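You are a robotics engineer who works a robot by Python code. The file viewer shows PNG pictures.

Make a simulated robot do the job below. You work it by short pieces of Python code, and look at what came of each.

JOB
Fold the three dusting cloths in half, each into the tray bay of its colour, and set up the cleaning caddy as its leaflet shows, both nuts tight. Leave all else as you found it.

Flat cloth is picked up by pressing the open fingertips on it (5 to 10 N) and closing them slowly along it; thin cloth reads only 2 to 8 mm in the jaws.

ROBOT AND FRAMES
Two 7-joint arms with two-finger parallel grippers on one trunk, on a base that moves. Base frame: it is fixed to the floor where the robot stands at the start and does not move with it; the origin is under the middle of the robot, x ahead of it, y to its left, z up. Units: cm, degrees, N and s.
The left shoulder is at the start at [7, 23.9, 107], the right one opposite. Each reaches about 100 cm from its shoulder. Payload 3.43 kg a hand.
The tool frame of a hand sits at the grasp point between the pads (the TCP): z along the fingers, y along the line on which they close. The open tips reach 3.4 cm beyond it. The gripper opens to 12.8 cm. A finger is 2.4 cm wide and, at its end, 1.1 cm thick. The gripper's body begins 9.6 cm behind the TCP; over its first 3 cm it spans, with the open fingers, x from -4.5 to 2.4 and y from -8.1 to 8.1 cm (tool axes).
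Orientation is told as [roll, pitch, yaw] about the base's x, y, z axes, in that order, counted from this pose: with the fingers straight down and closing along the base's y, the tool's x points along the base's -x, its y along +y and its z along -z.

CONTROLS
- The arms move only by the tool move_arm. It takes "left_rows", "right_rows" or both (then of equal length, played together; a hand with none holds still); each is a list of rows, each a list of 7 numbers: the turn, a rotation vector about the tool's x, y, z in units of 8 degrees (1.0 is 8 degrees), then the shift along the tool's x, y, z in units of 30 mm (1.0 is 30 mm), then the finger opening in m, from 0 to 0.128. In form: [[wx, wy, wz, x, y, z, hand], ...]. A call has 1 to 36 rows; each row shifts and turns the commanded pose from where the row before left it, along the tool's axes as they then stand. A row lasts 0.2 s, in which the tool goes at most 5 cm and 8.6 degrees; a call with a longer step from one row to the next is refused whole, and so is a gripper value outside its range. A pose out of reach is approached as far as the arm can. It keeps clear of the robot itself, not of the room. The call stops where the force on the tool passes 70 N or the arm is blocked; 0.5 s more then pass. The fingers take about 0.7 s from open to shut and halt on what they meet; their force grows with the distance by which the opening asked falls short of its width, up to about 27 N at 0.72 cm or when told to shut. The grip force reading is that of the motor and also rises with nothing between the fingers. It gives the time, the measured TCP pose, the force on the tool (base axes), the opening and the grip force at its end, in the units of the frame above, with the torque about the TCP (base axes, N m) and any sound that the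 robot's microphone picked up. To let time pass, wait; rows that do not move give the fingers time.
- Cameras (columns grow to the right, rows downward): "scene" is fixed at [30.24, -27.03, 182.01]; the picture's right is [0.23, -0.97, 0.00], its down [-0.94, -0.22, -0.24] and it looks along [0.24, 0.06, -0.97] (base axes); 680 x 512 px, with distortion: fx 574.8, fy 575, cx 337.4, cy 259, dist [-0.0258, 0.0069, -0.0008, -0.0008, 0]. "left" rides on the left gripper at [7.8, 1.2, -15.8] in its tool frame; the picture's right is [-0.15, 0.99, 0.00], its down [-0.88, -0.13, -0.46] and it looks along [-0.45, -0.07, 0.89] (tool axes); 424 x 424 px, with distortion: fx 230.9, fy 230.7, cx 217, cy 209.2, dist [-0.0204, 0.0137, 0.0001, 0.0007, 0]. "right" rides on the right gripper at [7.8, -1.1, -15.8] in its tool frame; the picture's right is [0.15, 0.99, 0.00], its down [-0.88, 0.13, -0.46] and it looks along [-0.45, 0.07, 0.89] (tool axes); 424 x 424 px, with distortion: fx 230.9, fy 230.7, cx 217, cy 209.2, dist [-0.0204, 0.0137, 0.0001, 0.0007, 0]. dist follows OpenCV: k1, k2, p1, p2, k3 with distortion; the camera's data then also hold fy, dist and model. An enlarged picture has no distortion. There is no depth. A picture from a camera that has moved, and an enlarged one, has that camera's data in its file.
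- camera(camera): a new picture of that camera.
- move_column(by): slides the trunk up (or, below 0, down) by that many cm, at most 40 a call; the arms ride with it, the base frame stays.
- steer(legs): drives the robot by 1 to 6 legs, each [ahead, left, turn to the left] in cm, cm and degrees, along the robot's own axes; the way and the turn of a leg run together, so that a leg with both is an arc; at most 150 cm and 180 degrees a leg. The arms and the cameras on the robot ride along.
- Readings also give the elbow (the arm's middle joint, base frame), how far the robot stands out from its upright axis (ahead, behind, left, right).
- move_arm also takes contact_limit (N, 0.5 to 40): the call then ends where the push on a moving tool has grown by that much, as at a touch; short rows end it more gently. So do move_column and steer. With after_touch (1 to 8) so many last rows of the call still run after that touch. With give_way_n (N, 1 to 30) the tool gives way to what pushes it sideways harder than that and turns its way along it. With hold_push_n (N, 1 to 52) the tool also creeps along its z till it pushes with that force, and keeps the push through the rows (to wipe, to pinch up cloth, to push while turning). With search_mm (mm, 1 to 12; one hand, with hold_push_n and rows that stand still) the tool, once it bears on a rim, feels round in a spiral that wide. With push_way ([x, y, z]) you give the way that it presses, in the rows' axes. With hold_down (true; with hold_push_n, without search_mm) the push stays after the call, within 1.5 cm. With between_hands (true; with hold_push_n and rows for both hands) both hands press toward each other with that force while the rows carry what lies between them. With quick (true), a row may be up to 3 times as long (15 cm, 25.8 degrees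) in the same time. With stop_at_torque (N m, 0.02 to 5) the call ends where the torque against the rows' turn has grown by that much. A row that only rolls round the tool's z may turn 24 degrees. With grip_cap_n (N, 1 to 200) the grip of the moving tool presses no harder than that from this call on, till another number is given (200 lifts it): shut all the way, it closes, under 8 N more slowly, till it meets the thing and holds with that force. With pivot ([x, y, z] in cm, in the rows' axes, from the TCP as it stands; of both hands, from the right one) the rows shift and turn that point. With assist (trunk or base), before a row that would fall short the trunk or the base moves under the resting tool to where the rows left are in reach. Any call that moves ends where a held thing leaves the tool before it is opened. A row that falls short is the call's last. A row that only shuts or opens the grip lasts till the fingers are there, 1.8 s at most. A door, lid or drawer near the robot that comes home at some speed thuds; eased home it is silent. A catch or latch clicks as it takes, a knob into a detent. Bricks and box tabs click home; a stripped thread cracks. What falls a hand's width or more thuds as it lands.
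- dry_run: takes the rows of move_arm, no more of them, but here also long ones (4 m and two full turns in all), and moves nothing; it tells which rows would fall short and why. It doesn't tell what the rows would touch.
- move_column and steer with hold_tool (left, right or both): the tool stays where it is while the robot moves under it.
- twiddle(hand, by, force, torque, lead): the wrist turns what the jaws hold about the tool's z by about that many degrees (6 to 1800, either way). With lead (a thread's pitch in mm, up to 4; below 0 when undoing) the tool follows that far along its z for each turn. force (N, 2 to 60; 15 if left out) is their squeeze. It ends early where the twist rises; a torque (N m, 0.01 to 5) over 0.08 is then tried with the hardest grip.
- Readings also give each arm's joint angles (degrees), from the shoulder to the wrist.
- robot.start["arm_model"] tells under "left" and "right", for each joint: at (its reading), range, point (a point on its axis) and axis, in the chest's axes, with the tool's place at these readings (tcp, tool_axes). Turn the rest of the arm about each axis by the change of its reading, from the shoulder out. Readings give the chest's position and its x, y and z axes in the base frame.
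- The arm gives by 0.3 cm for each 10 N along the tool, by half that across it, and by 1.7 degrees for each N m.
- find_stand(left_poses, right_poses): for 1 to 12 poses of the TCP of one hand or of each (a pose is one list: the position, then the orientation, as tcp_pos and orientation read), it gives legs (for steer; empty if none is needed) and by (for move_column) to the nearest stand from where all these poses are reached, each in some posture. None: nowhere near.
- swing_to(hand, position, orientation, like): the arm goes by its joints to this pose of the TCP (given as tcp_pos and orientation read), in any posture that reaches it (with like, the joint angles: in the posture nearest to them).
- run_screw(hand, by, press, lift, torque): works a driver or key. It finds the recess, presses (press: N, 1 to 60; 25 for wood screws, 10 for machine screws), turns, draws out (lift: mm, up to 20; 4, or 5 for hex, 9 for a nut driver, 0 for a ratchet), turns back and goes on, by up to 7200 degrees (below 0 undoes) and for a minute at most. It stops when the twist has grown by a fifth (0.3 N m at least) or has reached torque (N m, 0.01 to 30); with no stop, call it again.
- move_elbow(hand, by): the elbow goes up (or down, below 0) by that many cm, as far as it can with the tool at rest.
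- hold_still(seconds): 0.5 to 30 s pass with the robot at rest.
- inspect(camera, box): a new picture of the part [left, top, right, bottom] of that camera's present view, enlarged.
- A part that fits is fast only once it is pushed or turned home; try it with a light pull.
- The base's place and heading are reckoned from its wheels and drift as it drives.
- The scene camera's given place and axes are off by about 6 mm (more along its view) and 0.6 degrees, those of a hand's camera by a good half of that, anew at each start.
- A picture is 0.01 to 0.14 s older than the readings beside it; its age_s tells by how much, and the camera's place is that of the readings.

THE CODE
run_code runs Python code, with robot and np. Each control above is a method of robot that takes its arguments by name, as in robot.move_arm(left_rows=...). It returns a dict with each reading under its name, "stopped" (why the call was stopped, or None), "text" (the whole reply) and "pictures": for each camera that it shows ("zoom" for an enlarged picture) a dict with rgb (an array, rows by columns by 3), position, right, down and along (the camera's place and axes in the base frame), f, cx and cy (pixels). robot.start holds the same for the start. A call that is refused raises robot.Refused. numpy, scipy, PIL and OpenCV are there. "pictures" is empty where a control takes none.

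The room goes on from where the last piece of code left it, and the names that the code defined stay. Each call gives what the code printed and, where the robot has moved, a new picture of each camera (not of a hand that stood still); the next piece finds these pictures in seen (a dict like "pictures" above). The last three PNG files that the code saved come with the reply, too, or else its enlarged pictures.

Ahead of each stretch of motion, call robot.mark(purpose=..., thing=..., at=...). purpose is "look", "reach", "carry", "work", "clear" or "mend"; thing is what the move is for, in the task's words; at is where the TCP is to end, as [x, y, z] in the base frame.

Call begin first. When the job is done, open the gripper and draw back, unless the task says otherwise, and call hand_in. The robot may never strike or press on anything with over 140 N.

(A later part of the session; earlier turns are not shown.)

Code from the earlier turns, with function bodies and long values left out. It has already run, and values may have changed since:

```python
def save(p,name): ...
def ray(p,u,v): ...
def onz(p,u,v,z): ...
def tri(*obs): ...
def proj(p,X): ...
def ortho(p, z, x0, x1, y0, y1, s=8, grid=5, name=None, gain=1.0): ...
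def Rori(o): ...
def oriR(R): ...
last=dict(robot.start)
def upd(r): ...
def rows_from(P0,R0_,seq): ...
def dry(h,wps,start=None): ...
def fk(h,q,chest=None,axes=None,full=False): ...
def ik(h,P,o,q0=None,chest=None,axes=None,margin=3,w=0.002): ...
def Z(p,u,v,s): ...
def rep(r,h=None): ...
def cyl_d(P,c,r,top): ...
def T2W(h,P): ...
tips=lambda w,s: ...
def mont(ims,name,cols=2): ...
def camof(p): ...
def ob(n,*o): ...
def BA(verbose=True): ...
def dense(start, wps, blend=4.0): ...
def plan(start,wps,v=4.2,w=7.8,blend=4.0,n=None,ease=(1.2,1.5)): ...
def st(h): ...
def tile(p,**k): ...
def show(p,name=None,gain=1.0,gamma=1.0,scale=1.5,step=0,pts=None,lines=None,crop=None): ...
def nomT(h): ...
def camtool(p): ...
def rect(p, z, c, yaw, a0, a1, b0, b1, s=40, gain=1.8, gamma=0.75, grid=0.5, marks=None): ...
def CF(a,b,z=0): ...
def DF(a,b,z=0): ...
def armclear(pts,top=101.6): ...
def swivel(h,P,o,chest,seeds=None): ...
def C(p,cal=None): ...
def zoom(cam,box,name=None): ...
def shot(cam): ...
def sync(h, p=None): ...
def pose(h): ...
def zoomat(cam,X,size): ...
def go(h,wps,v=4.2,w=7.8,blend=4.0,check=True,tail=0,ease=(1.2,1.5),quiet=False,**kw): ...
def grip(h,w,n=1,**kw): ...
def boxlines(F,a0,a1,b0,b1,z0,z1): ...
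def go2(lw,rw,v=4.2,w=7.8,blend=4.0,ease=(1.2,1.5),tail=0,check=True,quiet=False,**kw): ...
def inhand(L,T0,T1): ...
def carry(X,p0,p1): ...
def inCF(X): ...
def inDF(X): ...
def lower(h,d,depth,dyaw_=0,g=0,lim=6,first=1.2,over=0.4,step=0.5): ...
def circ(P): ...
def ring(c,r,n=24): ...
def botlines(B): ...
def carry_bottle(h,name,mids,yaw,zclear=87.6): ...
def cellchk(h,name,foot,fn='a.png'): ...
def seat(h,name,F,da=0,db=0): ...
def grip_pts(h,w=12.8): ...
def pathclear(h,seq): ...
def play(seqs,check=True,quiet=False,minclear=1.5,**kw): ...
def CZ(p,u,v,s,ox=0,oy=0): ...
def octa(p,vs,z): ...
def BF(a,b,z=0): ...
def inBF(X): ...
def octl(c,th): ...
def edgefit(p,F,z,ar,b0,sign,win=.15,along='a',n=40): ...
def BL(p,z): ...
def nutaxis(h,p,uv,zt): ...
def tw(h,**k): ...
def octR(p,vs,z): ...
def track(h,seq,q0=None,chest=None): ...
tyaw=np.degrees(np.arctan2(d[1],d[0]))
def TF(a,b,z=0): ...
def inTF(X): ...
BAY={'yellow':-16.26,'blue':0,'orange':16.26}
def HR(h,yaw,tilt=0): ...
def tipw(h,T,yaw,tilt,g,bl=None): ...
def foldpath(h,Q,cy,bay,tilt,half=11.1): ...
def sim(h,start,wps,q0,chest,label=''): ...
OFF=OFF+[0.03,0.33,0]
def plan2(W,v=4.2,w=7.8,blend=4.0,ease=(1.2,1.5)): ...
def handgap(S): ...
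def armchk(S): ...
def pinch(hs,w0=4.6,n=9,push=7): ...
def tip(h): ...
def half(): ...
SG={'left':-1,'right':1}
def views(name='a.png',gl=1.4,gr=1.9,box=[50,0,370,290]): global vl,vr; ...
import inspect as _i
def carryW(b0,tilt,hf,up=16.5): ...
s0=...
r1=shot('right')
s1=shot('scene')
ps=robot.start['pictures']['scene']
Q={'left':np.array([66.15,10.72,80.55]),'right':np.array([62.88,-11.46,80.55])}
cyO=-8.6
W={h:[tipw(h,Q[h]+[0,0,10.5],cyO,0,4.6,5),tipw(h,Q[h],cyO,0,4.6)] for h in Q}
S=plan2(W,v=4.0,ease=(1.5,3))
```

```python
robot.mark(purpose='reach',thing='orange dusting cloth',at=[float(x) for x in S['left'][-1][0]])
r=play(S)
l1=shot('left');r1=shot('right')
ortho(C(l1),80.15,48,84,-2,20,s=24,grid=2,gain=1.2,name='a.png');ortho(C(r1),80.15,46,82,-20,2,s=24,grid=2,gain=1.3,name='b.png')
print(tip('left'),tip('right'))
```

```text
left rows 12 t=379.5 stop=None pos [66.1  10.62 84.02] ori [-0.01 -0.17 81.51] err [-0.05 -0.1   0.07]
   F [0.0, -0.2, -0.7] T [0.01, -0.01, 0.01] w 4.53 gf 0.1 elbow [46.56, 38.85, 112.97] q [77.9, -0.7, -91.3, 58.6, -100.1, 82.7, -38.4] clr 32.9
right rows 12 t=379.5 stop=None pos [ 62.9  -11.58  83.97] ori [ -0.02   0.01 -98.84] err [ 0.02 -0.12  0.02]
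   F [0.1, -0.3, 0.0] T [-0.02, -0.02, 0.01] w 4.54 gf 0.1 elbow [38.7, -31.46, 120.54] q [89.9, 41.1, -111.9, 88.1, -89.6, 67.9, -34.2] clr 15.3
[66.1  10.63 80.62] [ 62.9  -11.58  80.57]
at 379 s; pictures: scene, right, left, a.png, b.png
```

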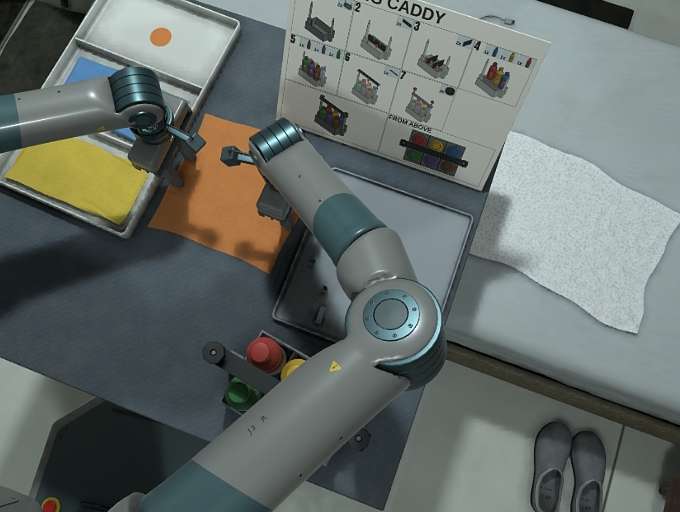

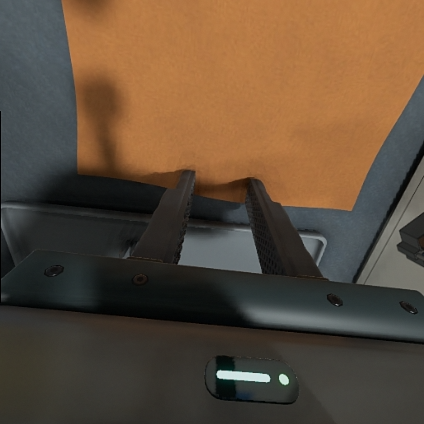

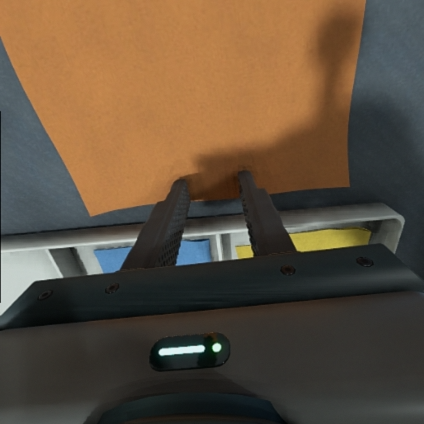

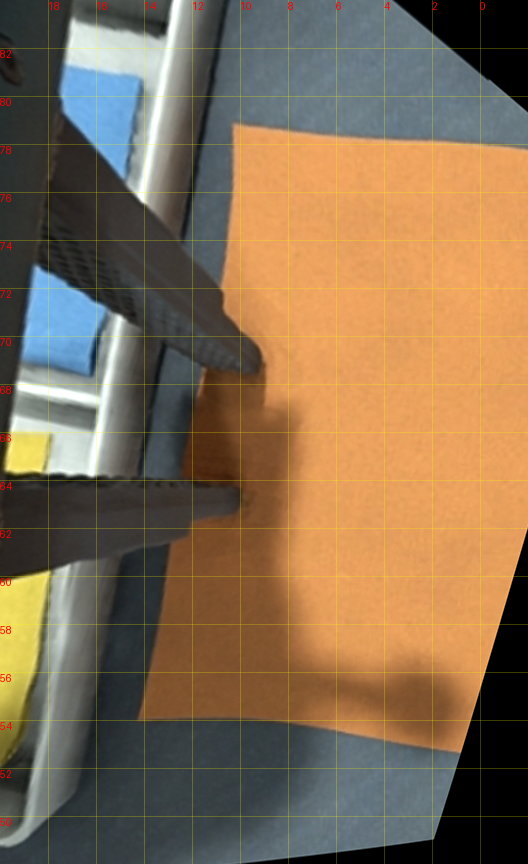

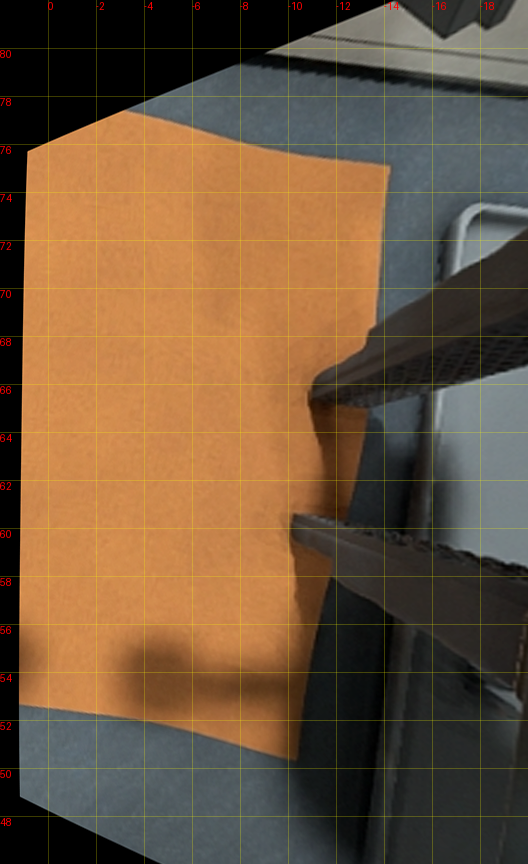

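```python
robot.mark(purpose='work',thing='orange dusting cloth',at=[66.1,11.2,83.6])
r=pinch(['left','right'],push=7)
l1=shot('left');r1=shot('right')
ortho(C(l1),80.15,48,84,-2,20,s=24,grid=2,gain=1.2,name='a.png');ortho(C(r1),80.15,46,82,-20,2,s=24,grid=2,gain=1.3,name='b.png')
print(tip('left'),tip('right'),half())
```

```text
left [65.91 10.64 83.62] [ 0.25 -0.38 81.8 ] F [-3.6, 1.6, 7.0] w 0.48 3.8
right [ 62.74 -11.5   83.56] [  0.05   0.14 -98.35] F [-1.7, -1.3, 5.7] w 0.25 27.3
None 387.8
[65.9  10.66 80.22] [ 62.74 -11.49  80.16] 11.188108116314682
at 388 s; pictures: scene, right, left, a.png, b.png
```

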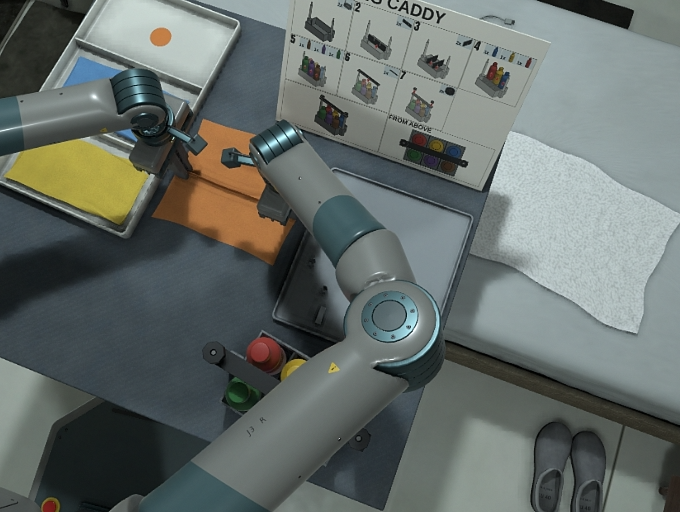

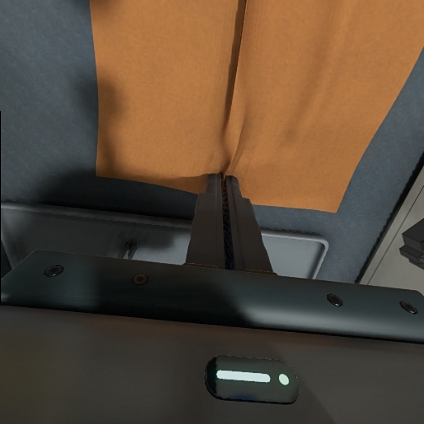

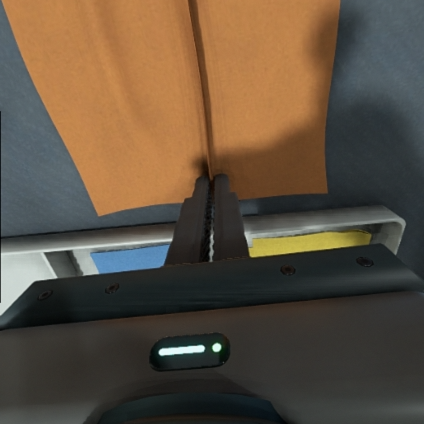

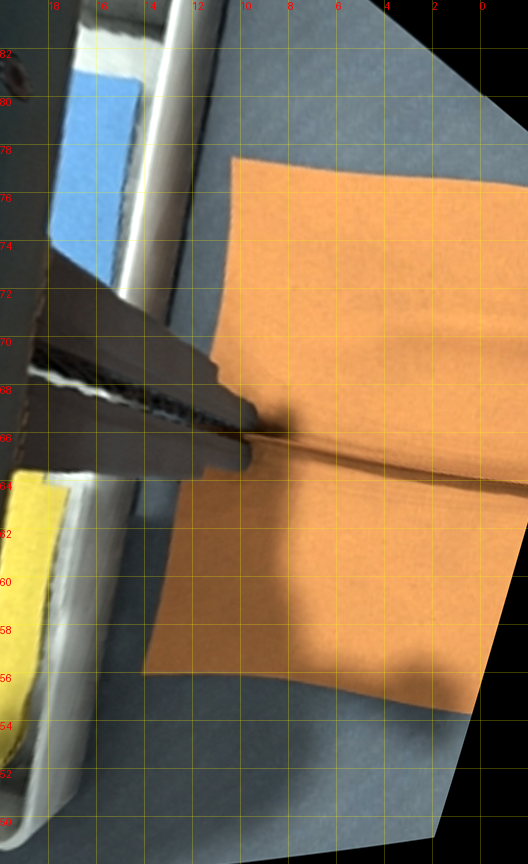

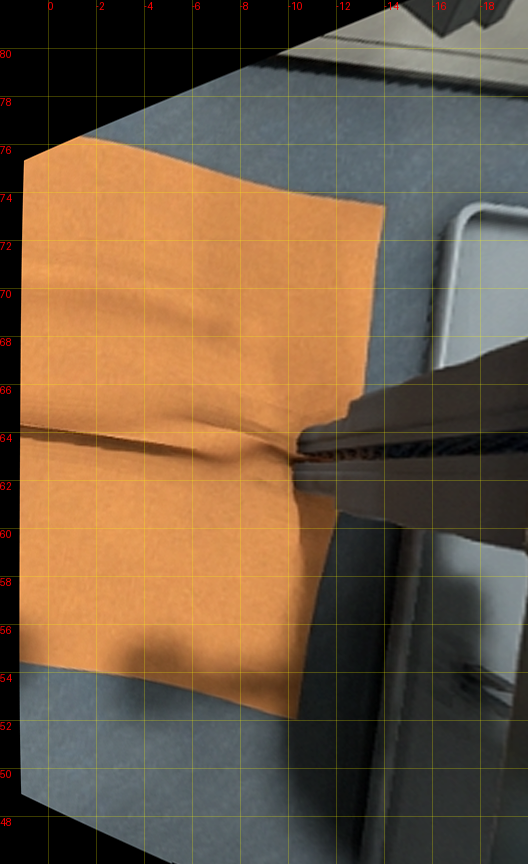

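```python
print(r['text'][:2500])
zz=zoom('scene',[0,330,260,512]);show(zz,'a.png',scale=1.4,gain=1.6)
```

```text
clock: 387.8
left_tcp_pos: [66.02, 11.28, 83.64]
left_orientation: [0.3, -0.4, 81.9]
left_ft_force: [-3.6, 1.6, 7.0]
left_mean force: [-2.25, 0.53, 6.47]
left_torque: [0.07, 0.08, 0.04]
left_grip_width: 0.48
left_grasp_force: 3.8
left_joint angles: [77.6, -1.2, -91.5, 57.3, -100.0, 82.6, -38.9]
left_elbow: [46.19, 38.23, 112.51]
right_tcp_pos: [62.73, -10.98, 83.46]
right_orientation: [0.0, 0.1, -98.3]
right_ft_force: [-1.7, -1.3, 5.7]
right_mean force: [-1.16, -0.56, 6.64]
right_torque: [-0.06, 0.08, -0.01]
right_grip_width: 0.25
right_grasp_force: 27.3
right_joint angles: [89.3, 41.0, -111.8, 87.6, -89.7, 67.6, -34.9]
right_elbow: [38.48, -31.0, 120.03]
left joints allow a turn about the tool's z of: [130.0, -230.0]
right joints allow a turn about the tool's z of: [200.0, -130.0]
trunk travel left (down, up): [-69.8, 24.2]
robot x, y, heading: [-2.89, 18.7, 0.0]
stands out: [75.5, 29.9, 29.9, 58.3]
chest position: [-2.24, 18.34, 121.77]
chest axes: [[1.0, 0.0003, -0.003], [-0.0003, 1.0, 0.0012], [0.003, -0.0012, 1.0]]
at 388 s; pictures: a.png
```

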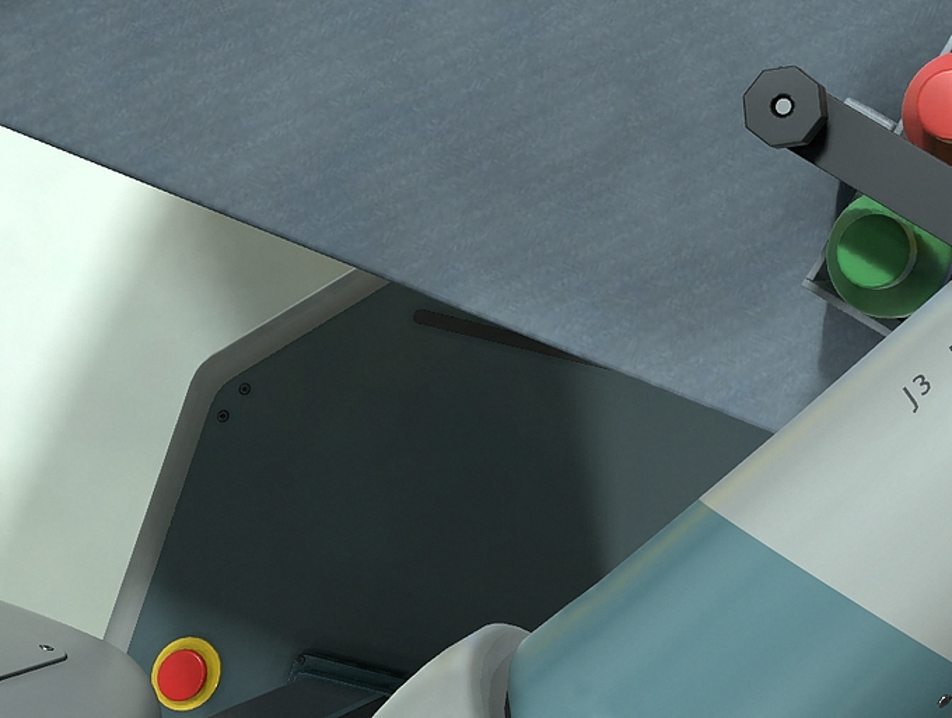

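```python
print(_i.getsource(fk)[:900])
hf=half();b0=BAY['orange']
ch0=np.array(last['chest position'])
def wl(h,tilt):
    return [tipw(h,TF(SG[h]*hf,b0+b,z),tyaw,t,0,1.5) for b,z,t in [(6.0,94.5,tilt),(5.9,92,tilt),(3.6,89.8,tilt*0.85),(-1,85.45,tilt*0.5),(-5.2,81.45,4)]]
for d in [(10,-1.5),(11,-2.5),(12.5,-3.5)]:
  for tilt in (20,25,30):
    out=[]
    for h in ('left','right'):
        q0={'left':[87.5,15.7,-85.1,42.5,-99,76.5,-72.9],'right':[95.2,1.4,-107.5,45.5,-86.5,72.5,-35]}[h]
        s_=tipw(h,TF(SG[h]*hf,b0+5.5,96),tyaw,tilt,0)
        sq=plan(s_,wl(h,tilt),v=2,w=8);t=track(h,[s_]+sq,q0,ch0+[d[0],d[1],0])
        out.append((round(max(x[1] for x in t),2),round(min(x[0][3] for x in t)),round(min(armclear(x[2],102.2) for x in t),1)))
    print(d,tilt,out)
```

```text
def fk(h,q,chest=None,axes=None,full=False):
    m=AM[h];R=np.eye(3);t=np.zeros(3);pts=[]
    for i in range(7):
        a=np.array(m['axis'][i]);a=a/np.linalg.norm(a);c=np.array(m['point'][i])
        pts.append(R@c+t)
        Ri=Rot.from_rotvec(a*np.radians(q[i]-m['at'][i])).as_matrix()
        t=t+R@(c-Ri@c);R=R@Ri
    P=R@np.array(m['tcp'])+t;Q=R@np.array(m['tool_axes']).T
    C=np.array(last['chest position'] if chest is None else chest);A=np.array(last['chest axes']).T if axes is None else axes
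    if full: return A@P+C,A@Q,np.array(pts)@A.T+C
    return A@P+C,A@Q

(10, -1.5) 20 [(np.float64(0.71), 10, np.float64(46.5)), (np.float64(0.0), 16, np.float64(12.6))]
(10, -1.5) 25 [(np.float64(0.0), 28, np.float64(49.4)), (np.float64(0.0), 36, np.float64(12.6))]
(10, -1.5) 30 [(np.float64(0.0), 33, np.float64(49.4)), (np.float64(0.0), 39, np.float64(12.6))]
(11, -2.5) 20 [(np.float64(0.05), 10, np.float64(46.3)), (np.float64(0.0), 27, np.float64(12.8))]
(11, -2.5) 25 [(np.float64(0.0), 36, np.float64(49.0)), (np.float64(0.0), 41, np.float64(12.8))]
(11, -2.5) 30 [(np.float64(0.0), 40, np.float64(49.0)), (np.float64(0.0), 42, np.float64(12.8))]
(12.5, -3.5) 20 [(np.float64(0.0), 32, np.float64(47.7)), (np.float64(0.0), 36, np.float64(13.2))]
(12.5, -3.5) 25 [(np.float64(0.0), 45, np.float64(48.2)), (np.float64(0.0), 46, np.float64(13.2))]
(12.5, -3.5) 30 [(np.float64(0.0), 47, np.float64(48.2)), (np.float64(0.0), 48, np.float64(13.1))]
at 388 s; pictures: none, as the robot has not moved
```

```python
D=np.array([12,-3,0.]);tl=25
robot.mark(purpose='carry',thing='orange dusting cloth',at=[float(x) for x in tipw('left',TF(-hf,b0+5.2,97),tyaw,tl,0)[0]+OFF])
S={}
for h in ('left','right'):
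    P,R=pose(h);S[h]=[(P+[0,0,dz],R,0.0) for dz in (0.25,0.5,0.7)]
r=play(S,check=False)
ok=all(r[h+'_grasp_force']>15 and r[h+'_grip_width']>0.15 for h in S);print('ok',ok)
if ok:
    hf=half();W={}
    for h in ('left','right'):
        cy=oriR(pose(h)[1])[2]+(-90 if h=='left' else 90)
        W[h]=[tipw(h,tip(h)+[0,0,16.5],cy,0,0,5),tipw(h,TF(SG[h]*hf,b0+5.2,97)-D,tyaw,tl,0)]
    S=plan2(W,v=2.5,ease=(2,3));armchk(S)
    r=play(S)
    l1=shot('left');r1=shot('right')
    show(l1,'b.png',scale=2,gain=1.1);show(r1,'c.png',scale=2,gain=1.3)
```

```text
left rows 3 t=389.2 stop=None pos [66.02 10.62 83.93] ori [-0.12 -0.61 81.82] err [ 0.11 -0.02 -0.39]
   F [0.1, -0.3, 1.0] T [-0.02, -0.02, 0.01] w 0.23 gf 26.8 elbow [46.03, 38.48, 112.79] q [78.0, -0.9, -91.6, 58.6, -100.3, 82.8, -37.9] clr 32.8
right rows 3 t=389.2 stop=None pos [ 62.85 -11.66  83.93] ori [  0.05   0.2  -98.35] err [ 0.11 -0.16 -0.33]
   F [-0.9, 0.3, 0.3] T [0.0, 0.01, 0.03] w 0.25 gf 27.0 elbow [38.52, -31.59, 120.2] q [89.8, 41.3, -111.6, 88.2, -89.6, 67.9, -34.7] clr 15.3
ok True
left ik err 0.00 arm clear 32.7 min elbow z 113 end q [  88.   18.  -84.   48. -103.   69.  -70.]
right ik err 0.00 arm clear 14.7 min elbow z 120 end q [  97.    2. -107.   49.  -96.   68.  -29.]
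hand gap 2.4
left rows 23 t=395.2 stop=None pos [ 87.25  37.68 100.01] ori [-24.83   0.23  79.91] err [ 0.21  0.06 -0.08]
   F [0.5, 0.3, -0.3] T [-0.01, 0.03, -0.03] w 0.23 gf 27.3 elbow [45.88, 53.33, 120.67] q [88.1, 19.4, -84.5, 48.6, -102.9, 68.7, -69.6] clr 55.5
right rows 23 t=395.2 stop=None pos [83.15 15.53 99.96] ori [  24.89   -0.46 -100.18] err [ 0.06  0.08 -0.12]
   F [-0.5, 0.2, -0.5] T [0.03, 0.03, -0.03] w 0.25 gf 26.8 elbow [47.06, -3.83, 125.67] q [96.4, 1.9, -106.6, 49.5, -96.7, 68.9, -28.6] clr 18.3
at 395 s; pictures: scene, right, left, b.png, c.png
```

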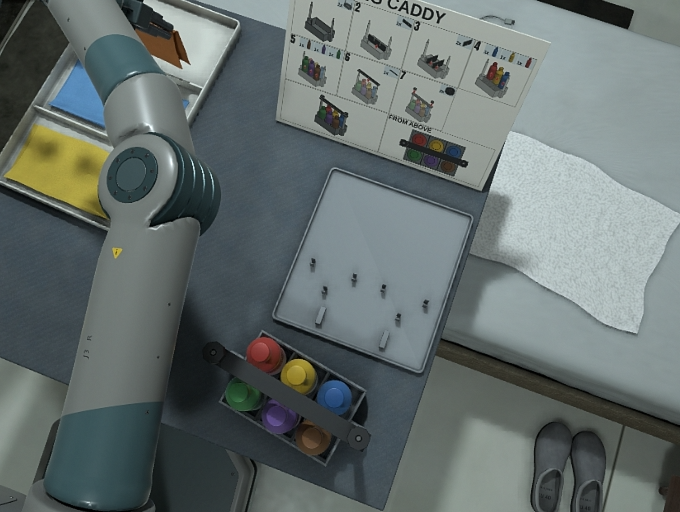

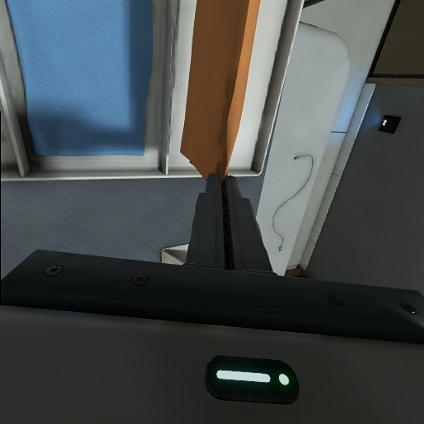

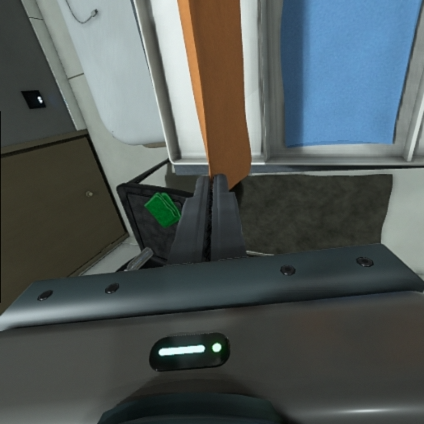

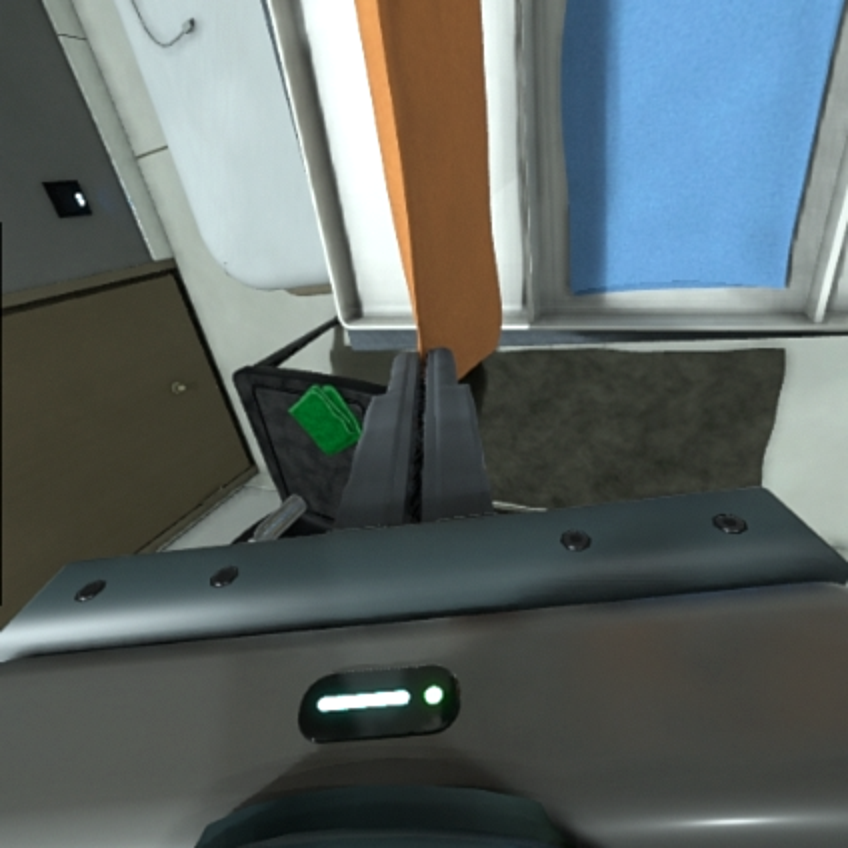

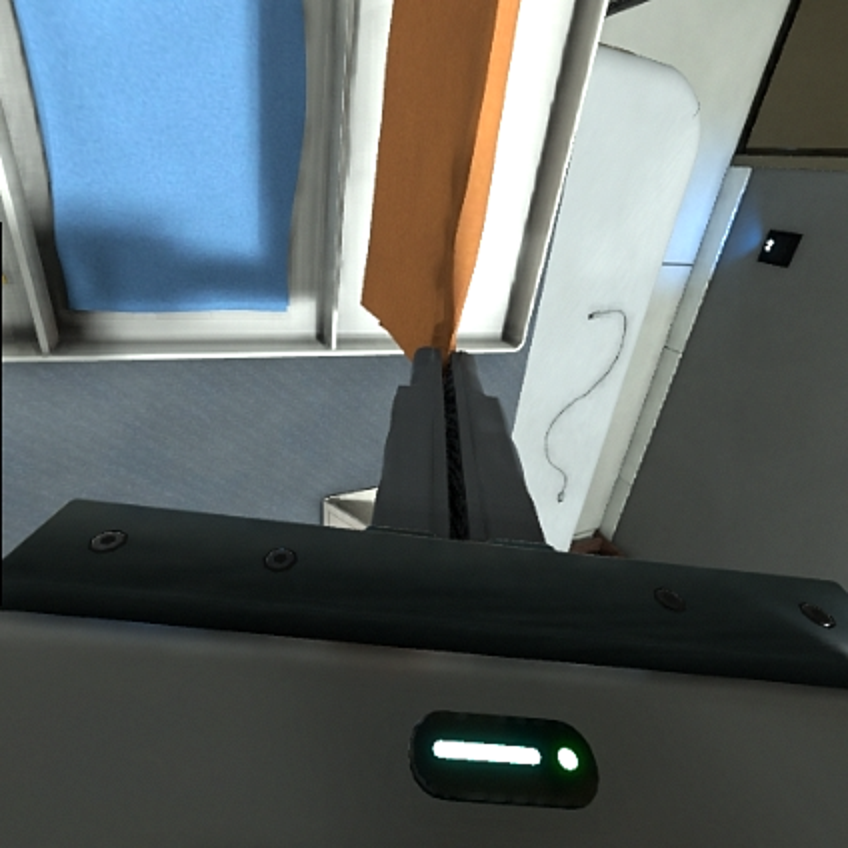

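```python
lB,rB=l1,r1
r=robot.steer(legs=[[12,-3,0]]);upd(r);rep(r) if False else None
print(r['stopped'],r['robot x, y, heading'],r['chest position'])
for h in ('left','right'):
    sync(h);print(h,inTF(tip(h)),r[h+'_grip_width'],r[h+'_grasp_force'])
l1=shot('left');r1=shot('right');s1=shot('scene')
show(l1,'b.png',scale=2,gain=1.1);show(r1,'c.png',scale=2,gain=1.3)
zz=zoom('scene',[60,0,290,173]);show(zz,'a.png',scale=1.4)
```

```text
None [8.97, 15.54, 0.3] [10.0, 15.44, 121.74]
left [-11.14  21.67  96.82] 0.23 27.7
right [11.37 21.37 96.67] 0.25 26.8
at 399 s; pictures: scene, right, left, b.png, c.png, a.png
```

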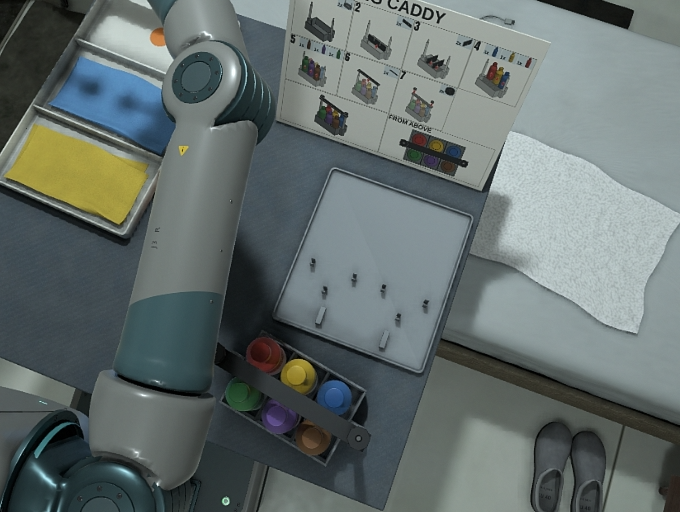

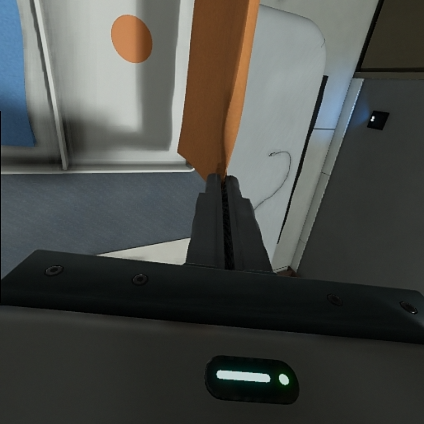

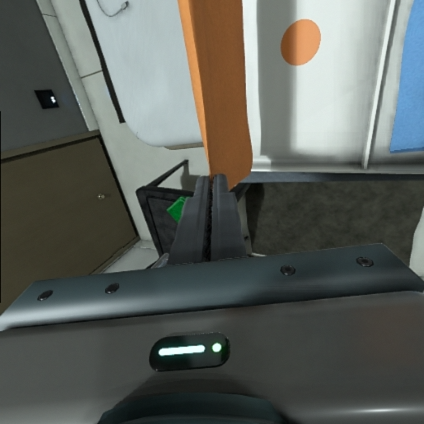

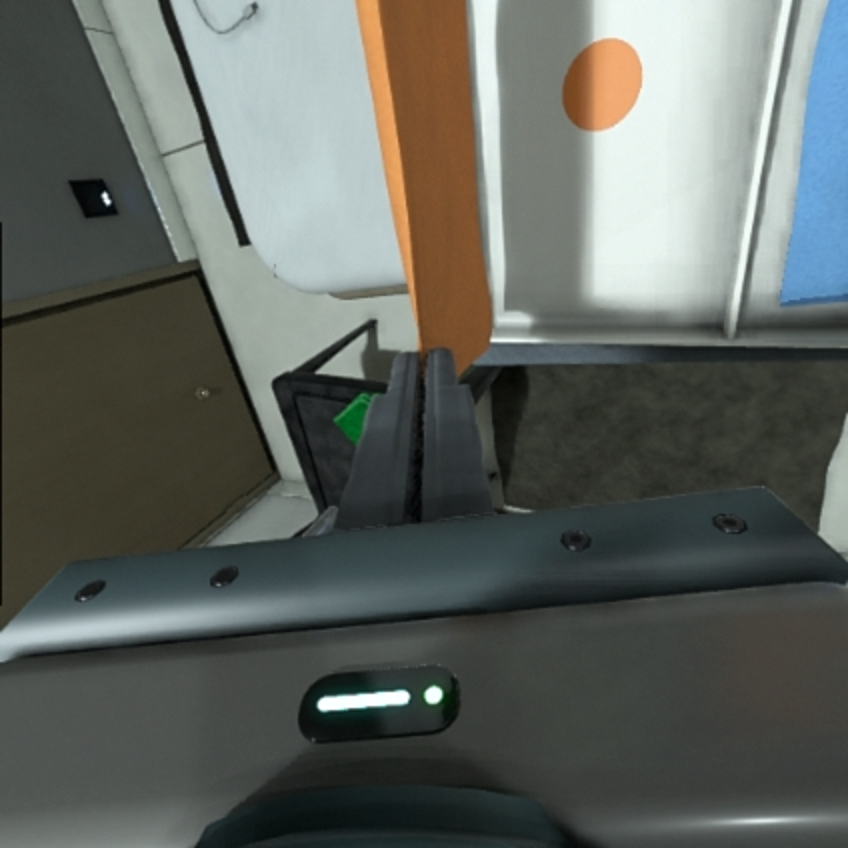

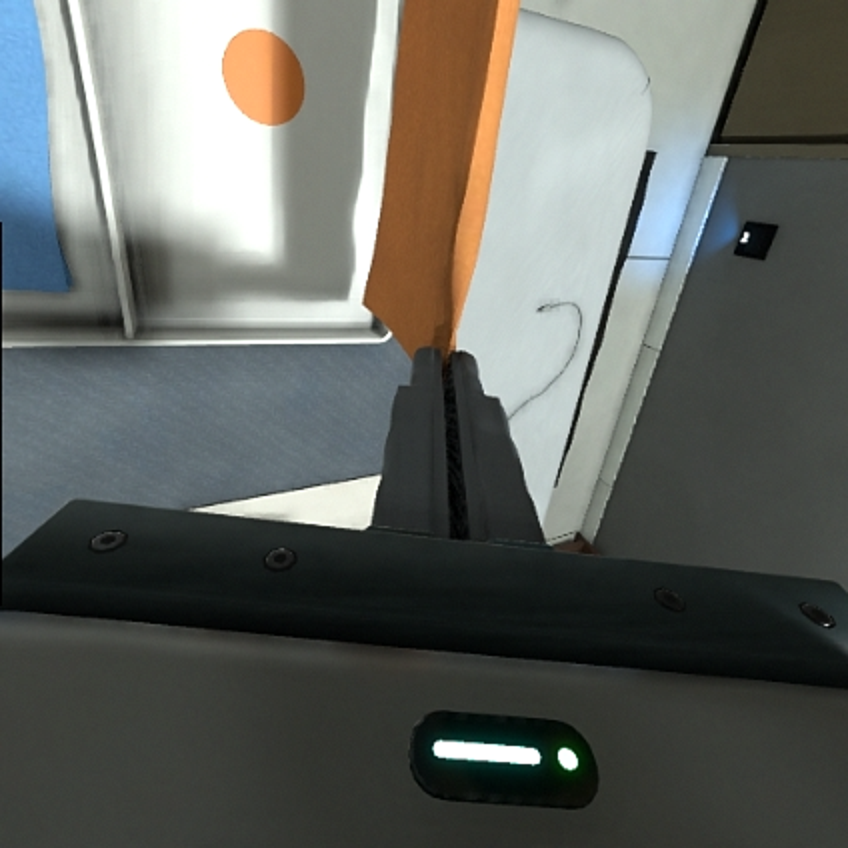

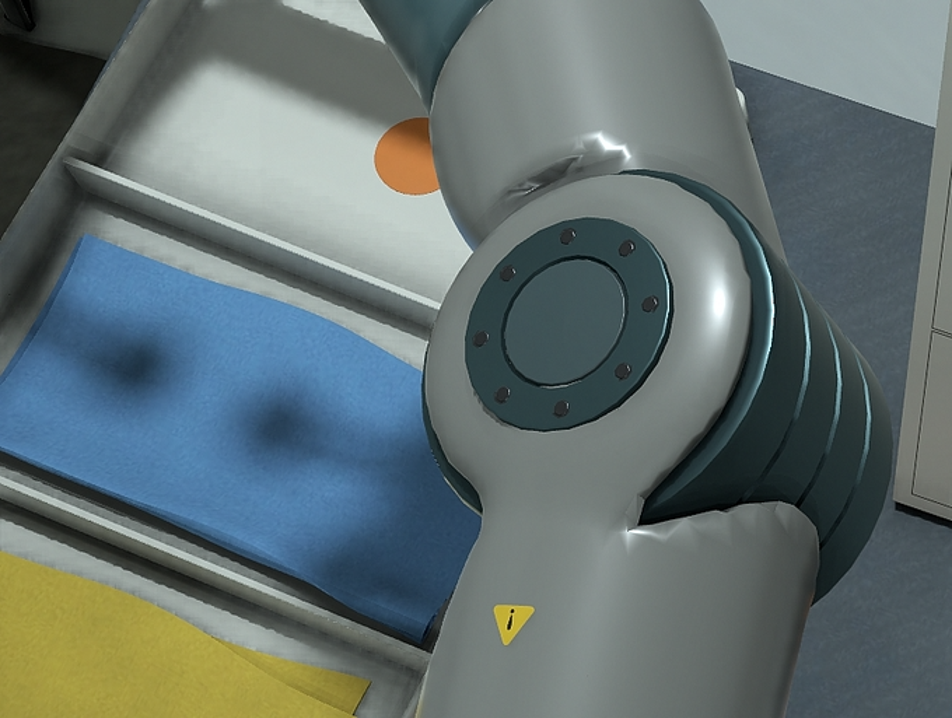

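```python
print('dot',inTF(onz(C(l1),602.5/2,84/2,80.35)),inTF(onz(C(r1),263.5/2,77/2,80.35)))
print('blue FR before/after',inTF(onz(C(rB),289/2,310/2,80.6)),inTF(onz(C(r1),70/2,291/2,80.6)))
print('blue FL before/after',inTF(onz(C(lB),572/2,291/2,80.6)),inTF(onz(C(l1),781/2,303/2,80.6)))
zr=zoom('right',[150,110,250,210]);show(zr,'a.png',scale=2,gain=1.5,step=50)
zl=zoom('left',[190,110,290,210]);show(zl,'b.png',scale=2,gain=1.1,step=50)
# lower corners, taking 10.9 cm of hanging cloth
for z in (85.4,85.9,86.4):
    print(z,inTF(onz(C(r1),363/2,303/2,z)),inTF(onz(C(l1),491/2,343/2,z)), inTF(onz(C(l1),467/2,40/2,z)),inTF(onz(C(r1),396/2,40/2,z)))
sB=seen['scene']
```

```text
dot [ 0.31 16.32 80.35] [ 0.38 16.24 80.35]
blue FR before/after [12.48  5.42 80.6 ] [12.57  5.35 80.6 ]
blue FL before/after [-12.52   5.86  80.6 ] [-12.59   5.81  80.6 ]
85.4 [11.57 21.26 85.4 ] [-13.63  22.55  85.4 ] [ 2.94 22.47 85.4 ] [-1.84 21.99 85.4 ]
85.9 [11.43 21.1  85.9 ] [-13.45  22.37  85.9 ] [ 2.83 22.29 85.9 ] [-1.74 21.82 85.9 ]
86.4 [11.29 20.93 86.4 ] [-13.27  22.19  86.4 ] [ 2.72 22.11 86.4 ] [-1.64 21.64 86.4 ]
at 399 s; pictures: a.png, b.png
```

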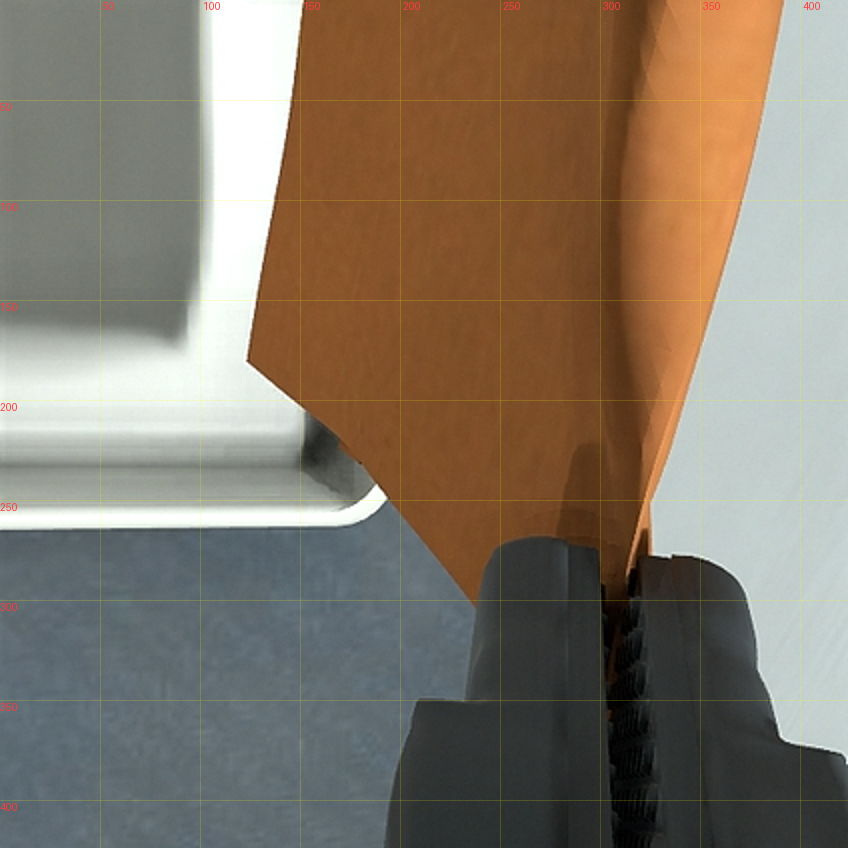

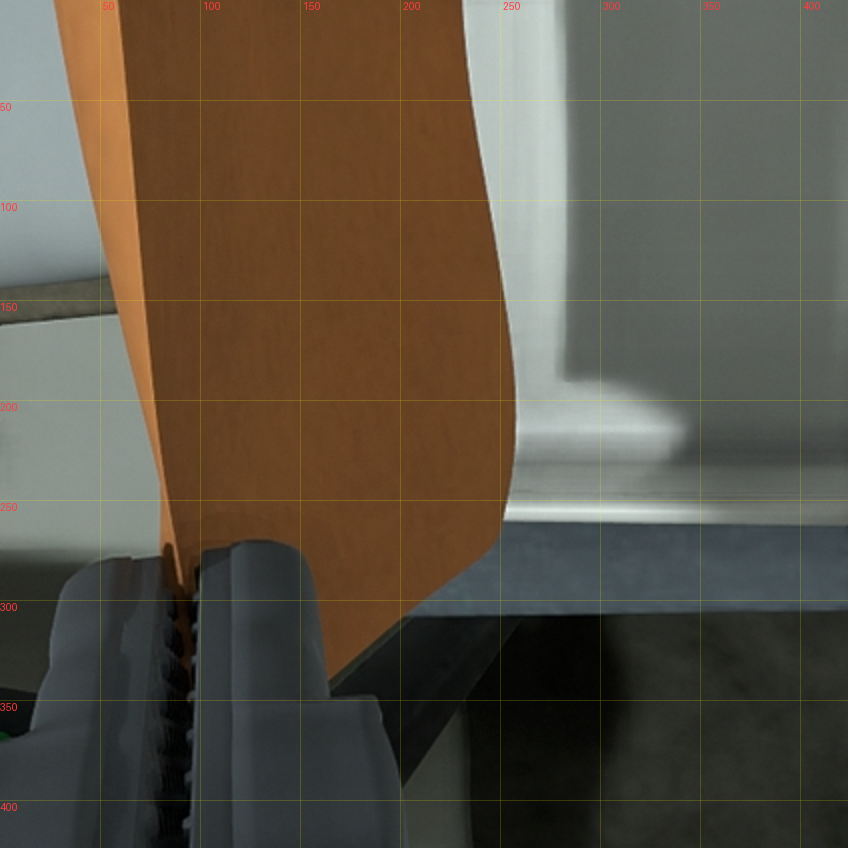

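```python
W={};da=0.45
for h in ('left','right'):
    db=0 if h=='left' else 0.2
    pts=[(5.45+db,92.2,24),(3.4+db,89.8,21),(-1,85.45,12),(-5.15,81.45,4)]
    W[h]=[tipw(h,TF(SG[h]*hf+da,b0+b,z),tyaw,t,0,1.5) for b,z,t in pts]
S=plan2(W,v=1.4,ease=(1.5,3));armchk(S)
robot.mark(purpose='work',thing='orange dusting cloth',at=[float(x) for x in S['left'][-1][0]+OFF])
r=play(S)
l1=shot('left');r1=shot('right')
show(l1,'b.png',scale=2,gain=1.1);show(r1,'c.png',scale=2,gain=1.3)
print([inTF(tip(h))-[0,b0,0] for h in ('left','right')])
```

```text
left ik err 0.00 arm clear 48.6 min elbow z 114 end q [ 79.  18. -88.  46. -98.  78. -71.]
right ik err 0.00 arm clear 12.8 min elbow z 117 end q [  84.    3. -105.   48.  -88.   73.  -33.]
hand gap 2.5
left rows 16 t=403.1 stop=None pos [89.8  35.84 84.99] ori [-3.86  0.17 79.66] err [-0.15  0.06  0.15]
   F [0.3, -1.0, -1.4] T [0.0, -0.01, 0.01] w 0.23 gf 27.1 elbow [57.12, 50.4, 113.81] q [79.0, 18.9, -87.9, 47.8, -98.1, 78.1, -70.7] clr 49.2
right rows 16 t=403.1 stop=None pos [86.02 13.43 84.98] ori [  3.99   0.22 -99.88] err [ 0.02 -0.18  0.14]
   F [-0.2, 0.2, 0.6] T [-0.02, -0.01, 0.04] w 0.21 gf 27.1 elbow [58.87, -7.32, 117.09] q [84.6, 2.4, -104.0, 48.9, -88.2, 73.2, -32.8] clr 13.4
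[array([-10.83,  -5.32,  81.6 ]), array([11.87, -5.1 , 81.59])]
at 403 s; pictures: scene, right, left, b.png, c.png
```

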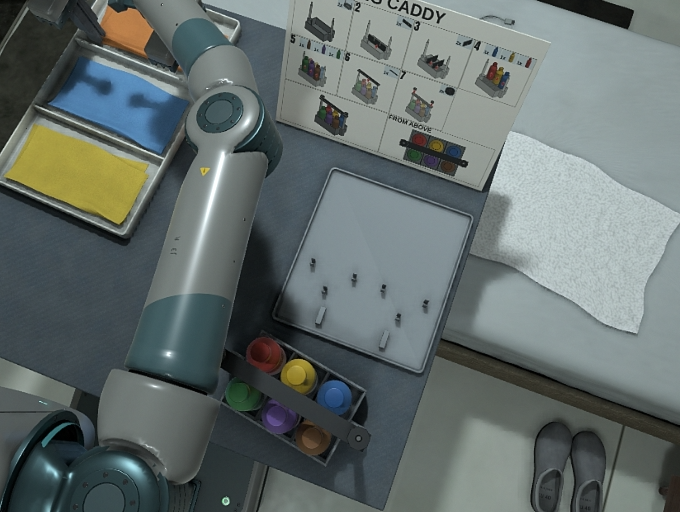

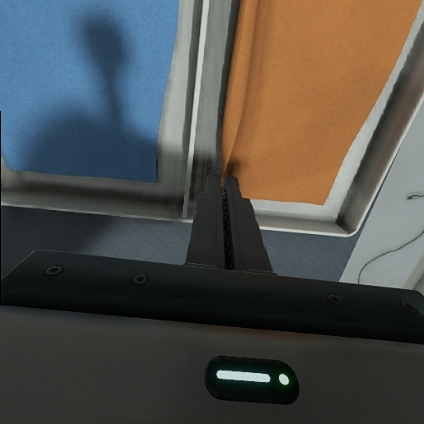

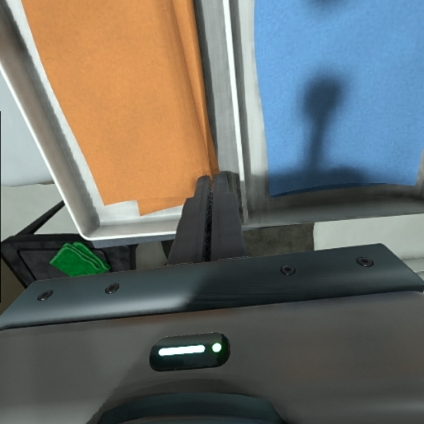

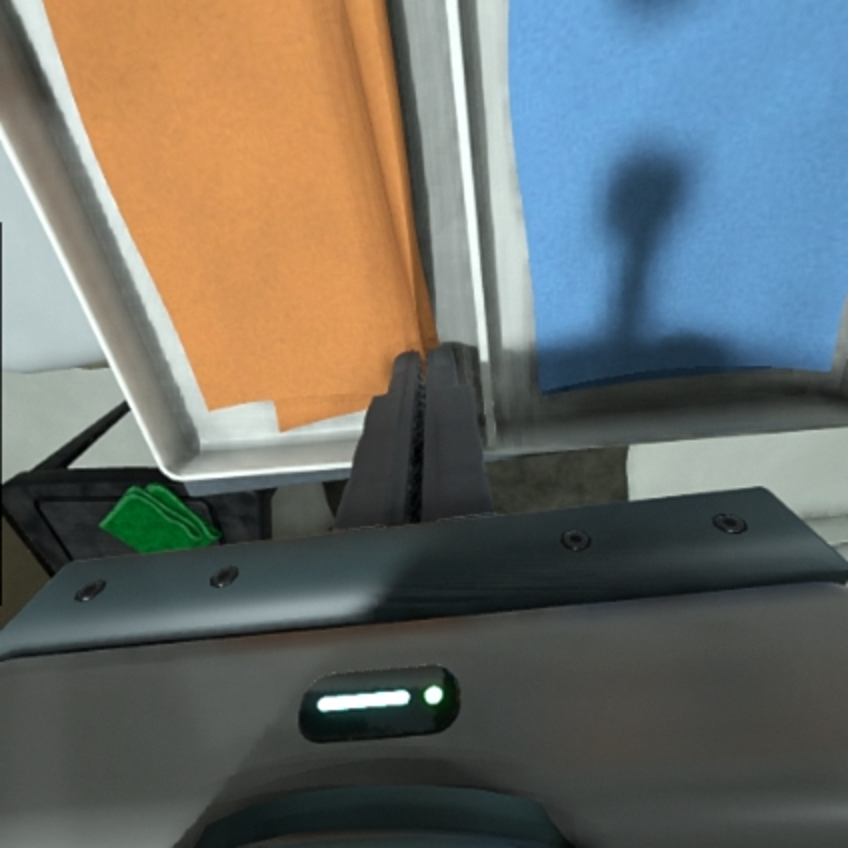

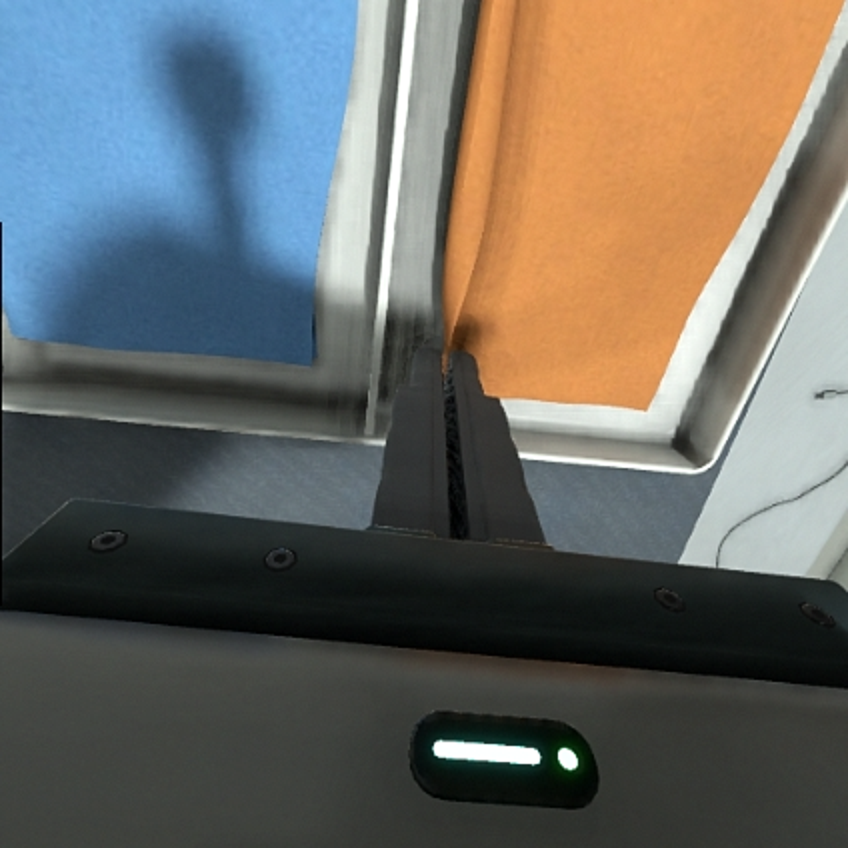

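```python
zl=zoom('left',[90,125,230,265]);show(zl,'a.png',scale=2.2,gain=1.15,step=50)
I=rect(l1,80.5,TF(0,b0,0)[:2],tyaw,-17,3,-11,11,s=36,grid=2,gain=1.1);I.save('b.png')
zs=zoom('scene',[75,0,189,86]);show(zs,'c.png',scale=1.4,gain=1.2,step=50)
print(inTF(onz(C(l1),279/2,431/2,80.45))-[0,b0,0],inTF(onz(C(l1),208/2,410/2,80.45))-[0,b0,0],inTF(onz(C(r1),648/2,409/2,80.5))-[0,b0,0])
```

```text
[-13.51   3.04  80.45] [-11.89   6.46  80.45] [12.94  5.6  80.5 ]
at 403 s; pictures: a.png, b.png, c.png
```

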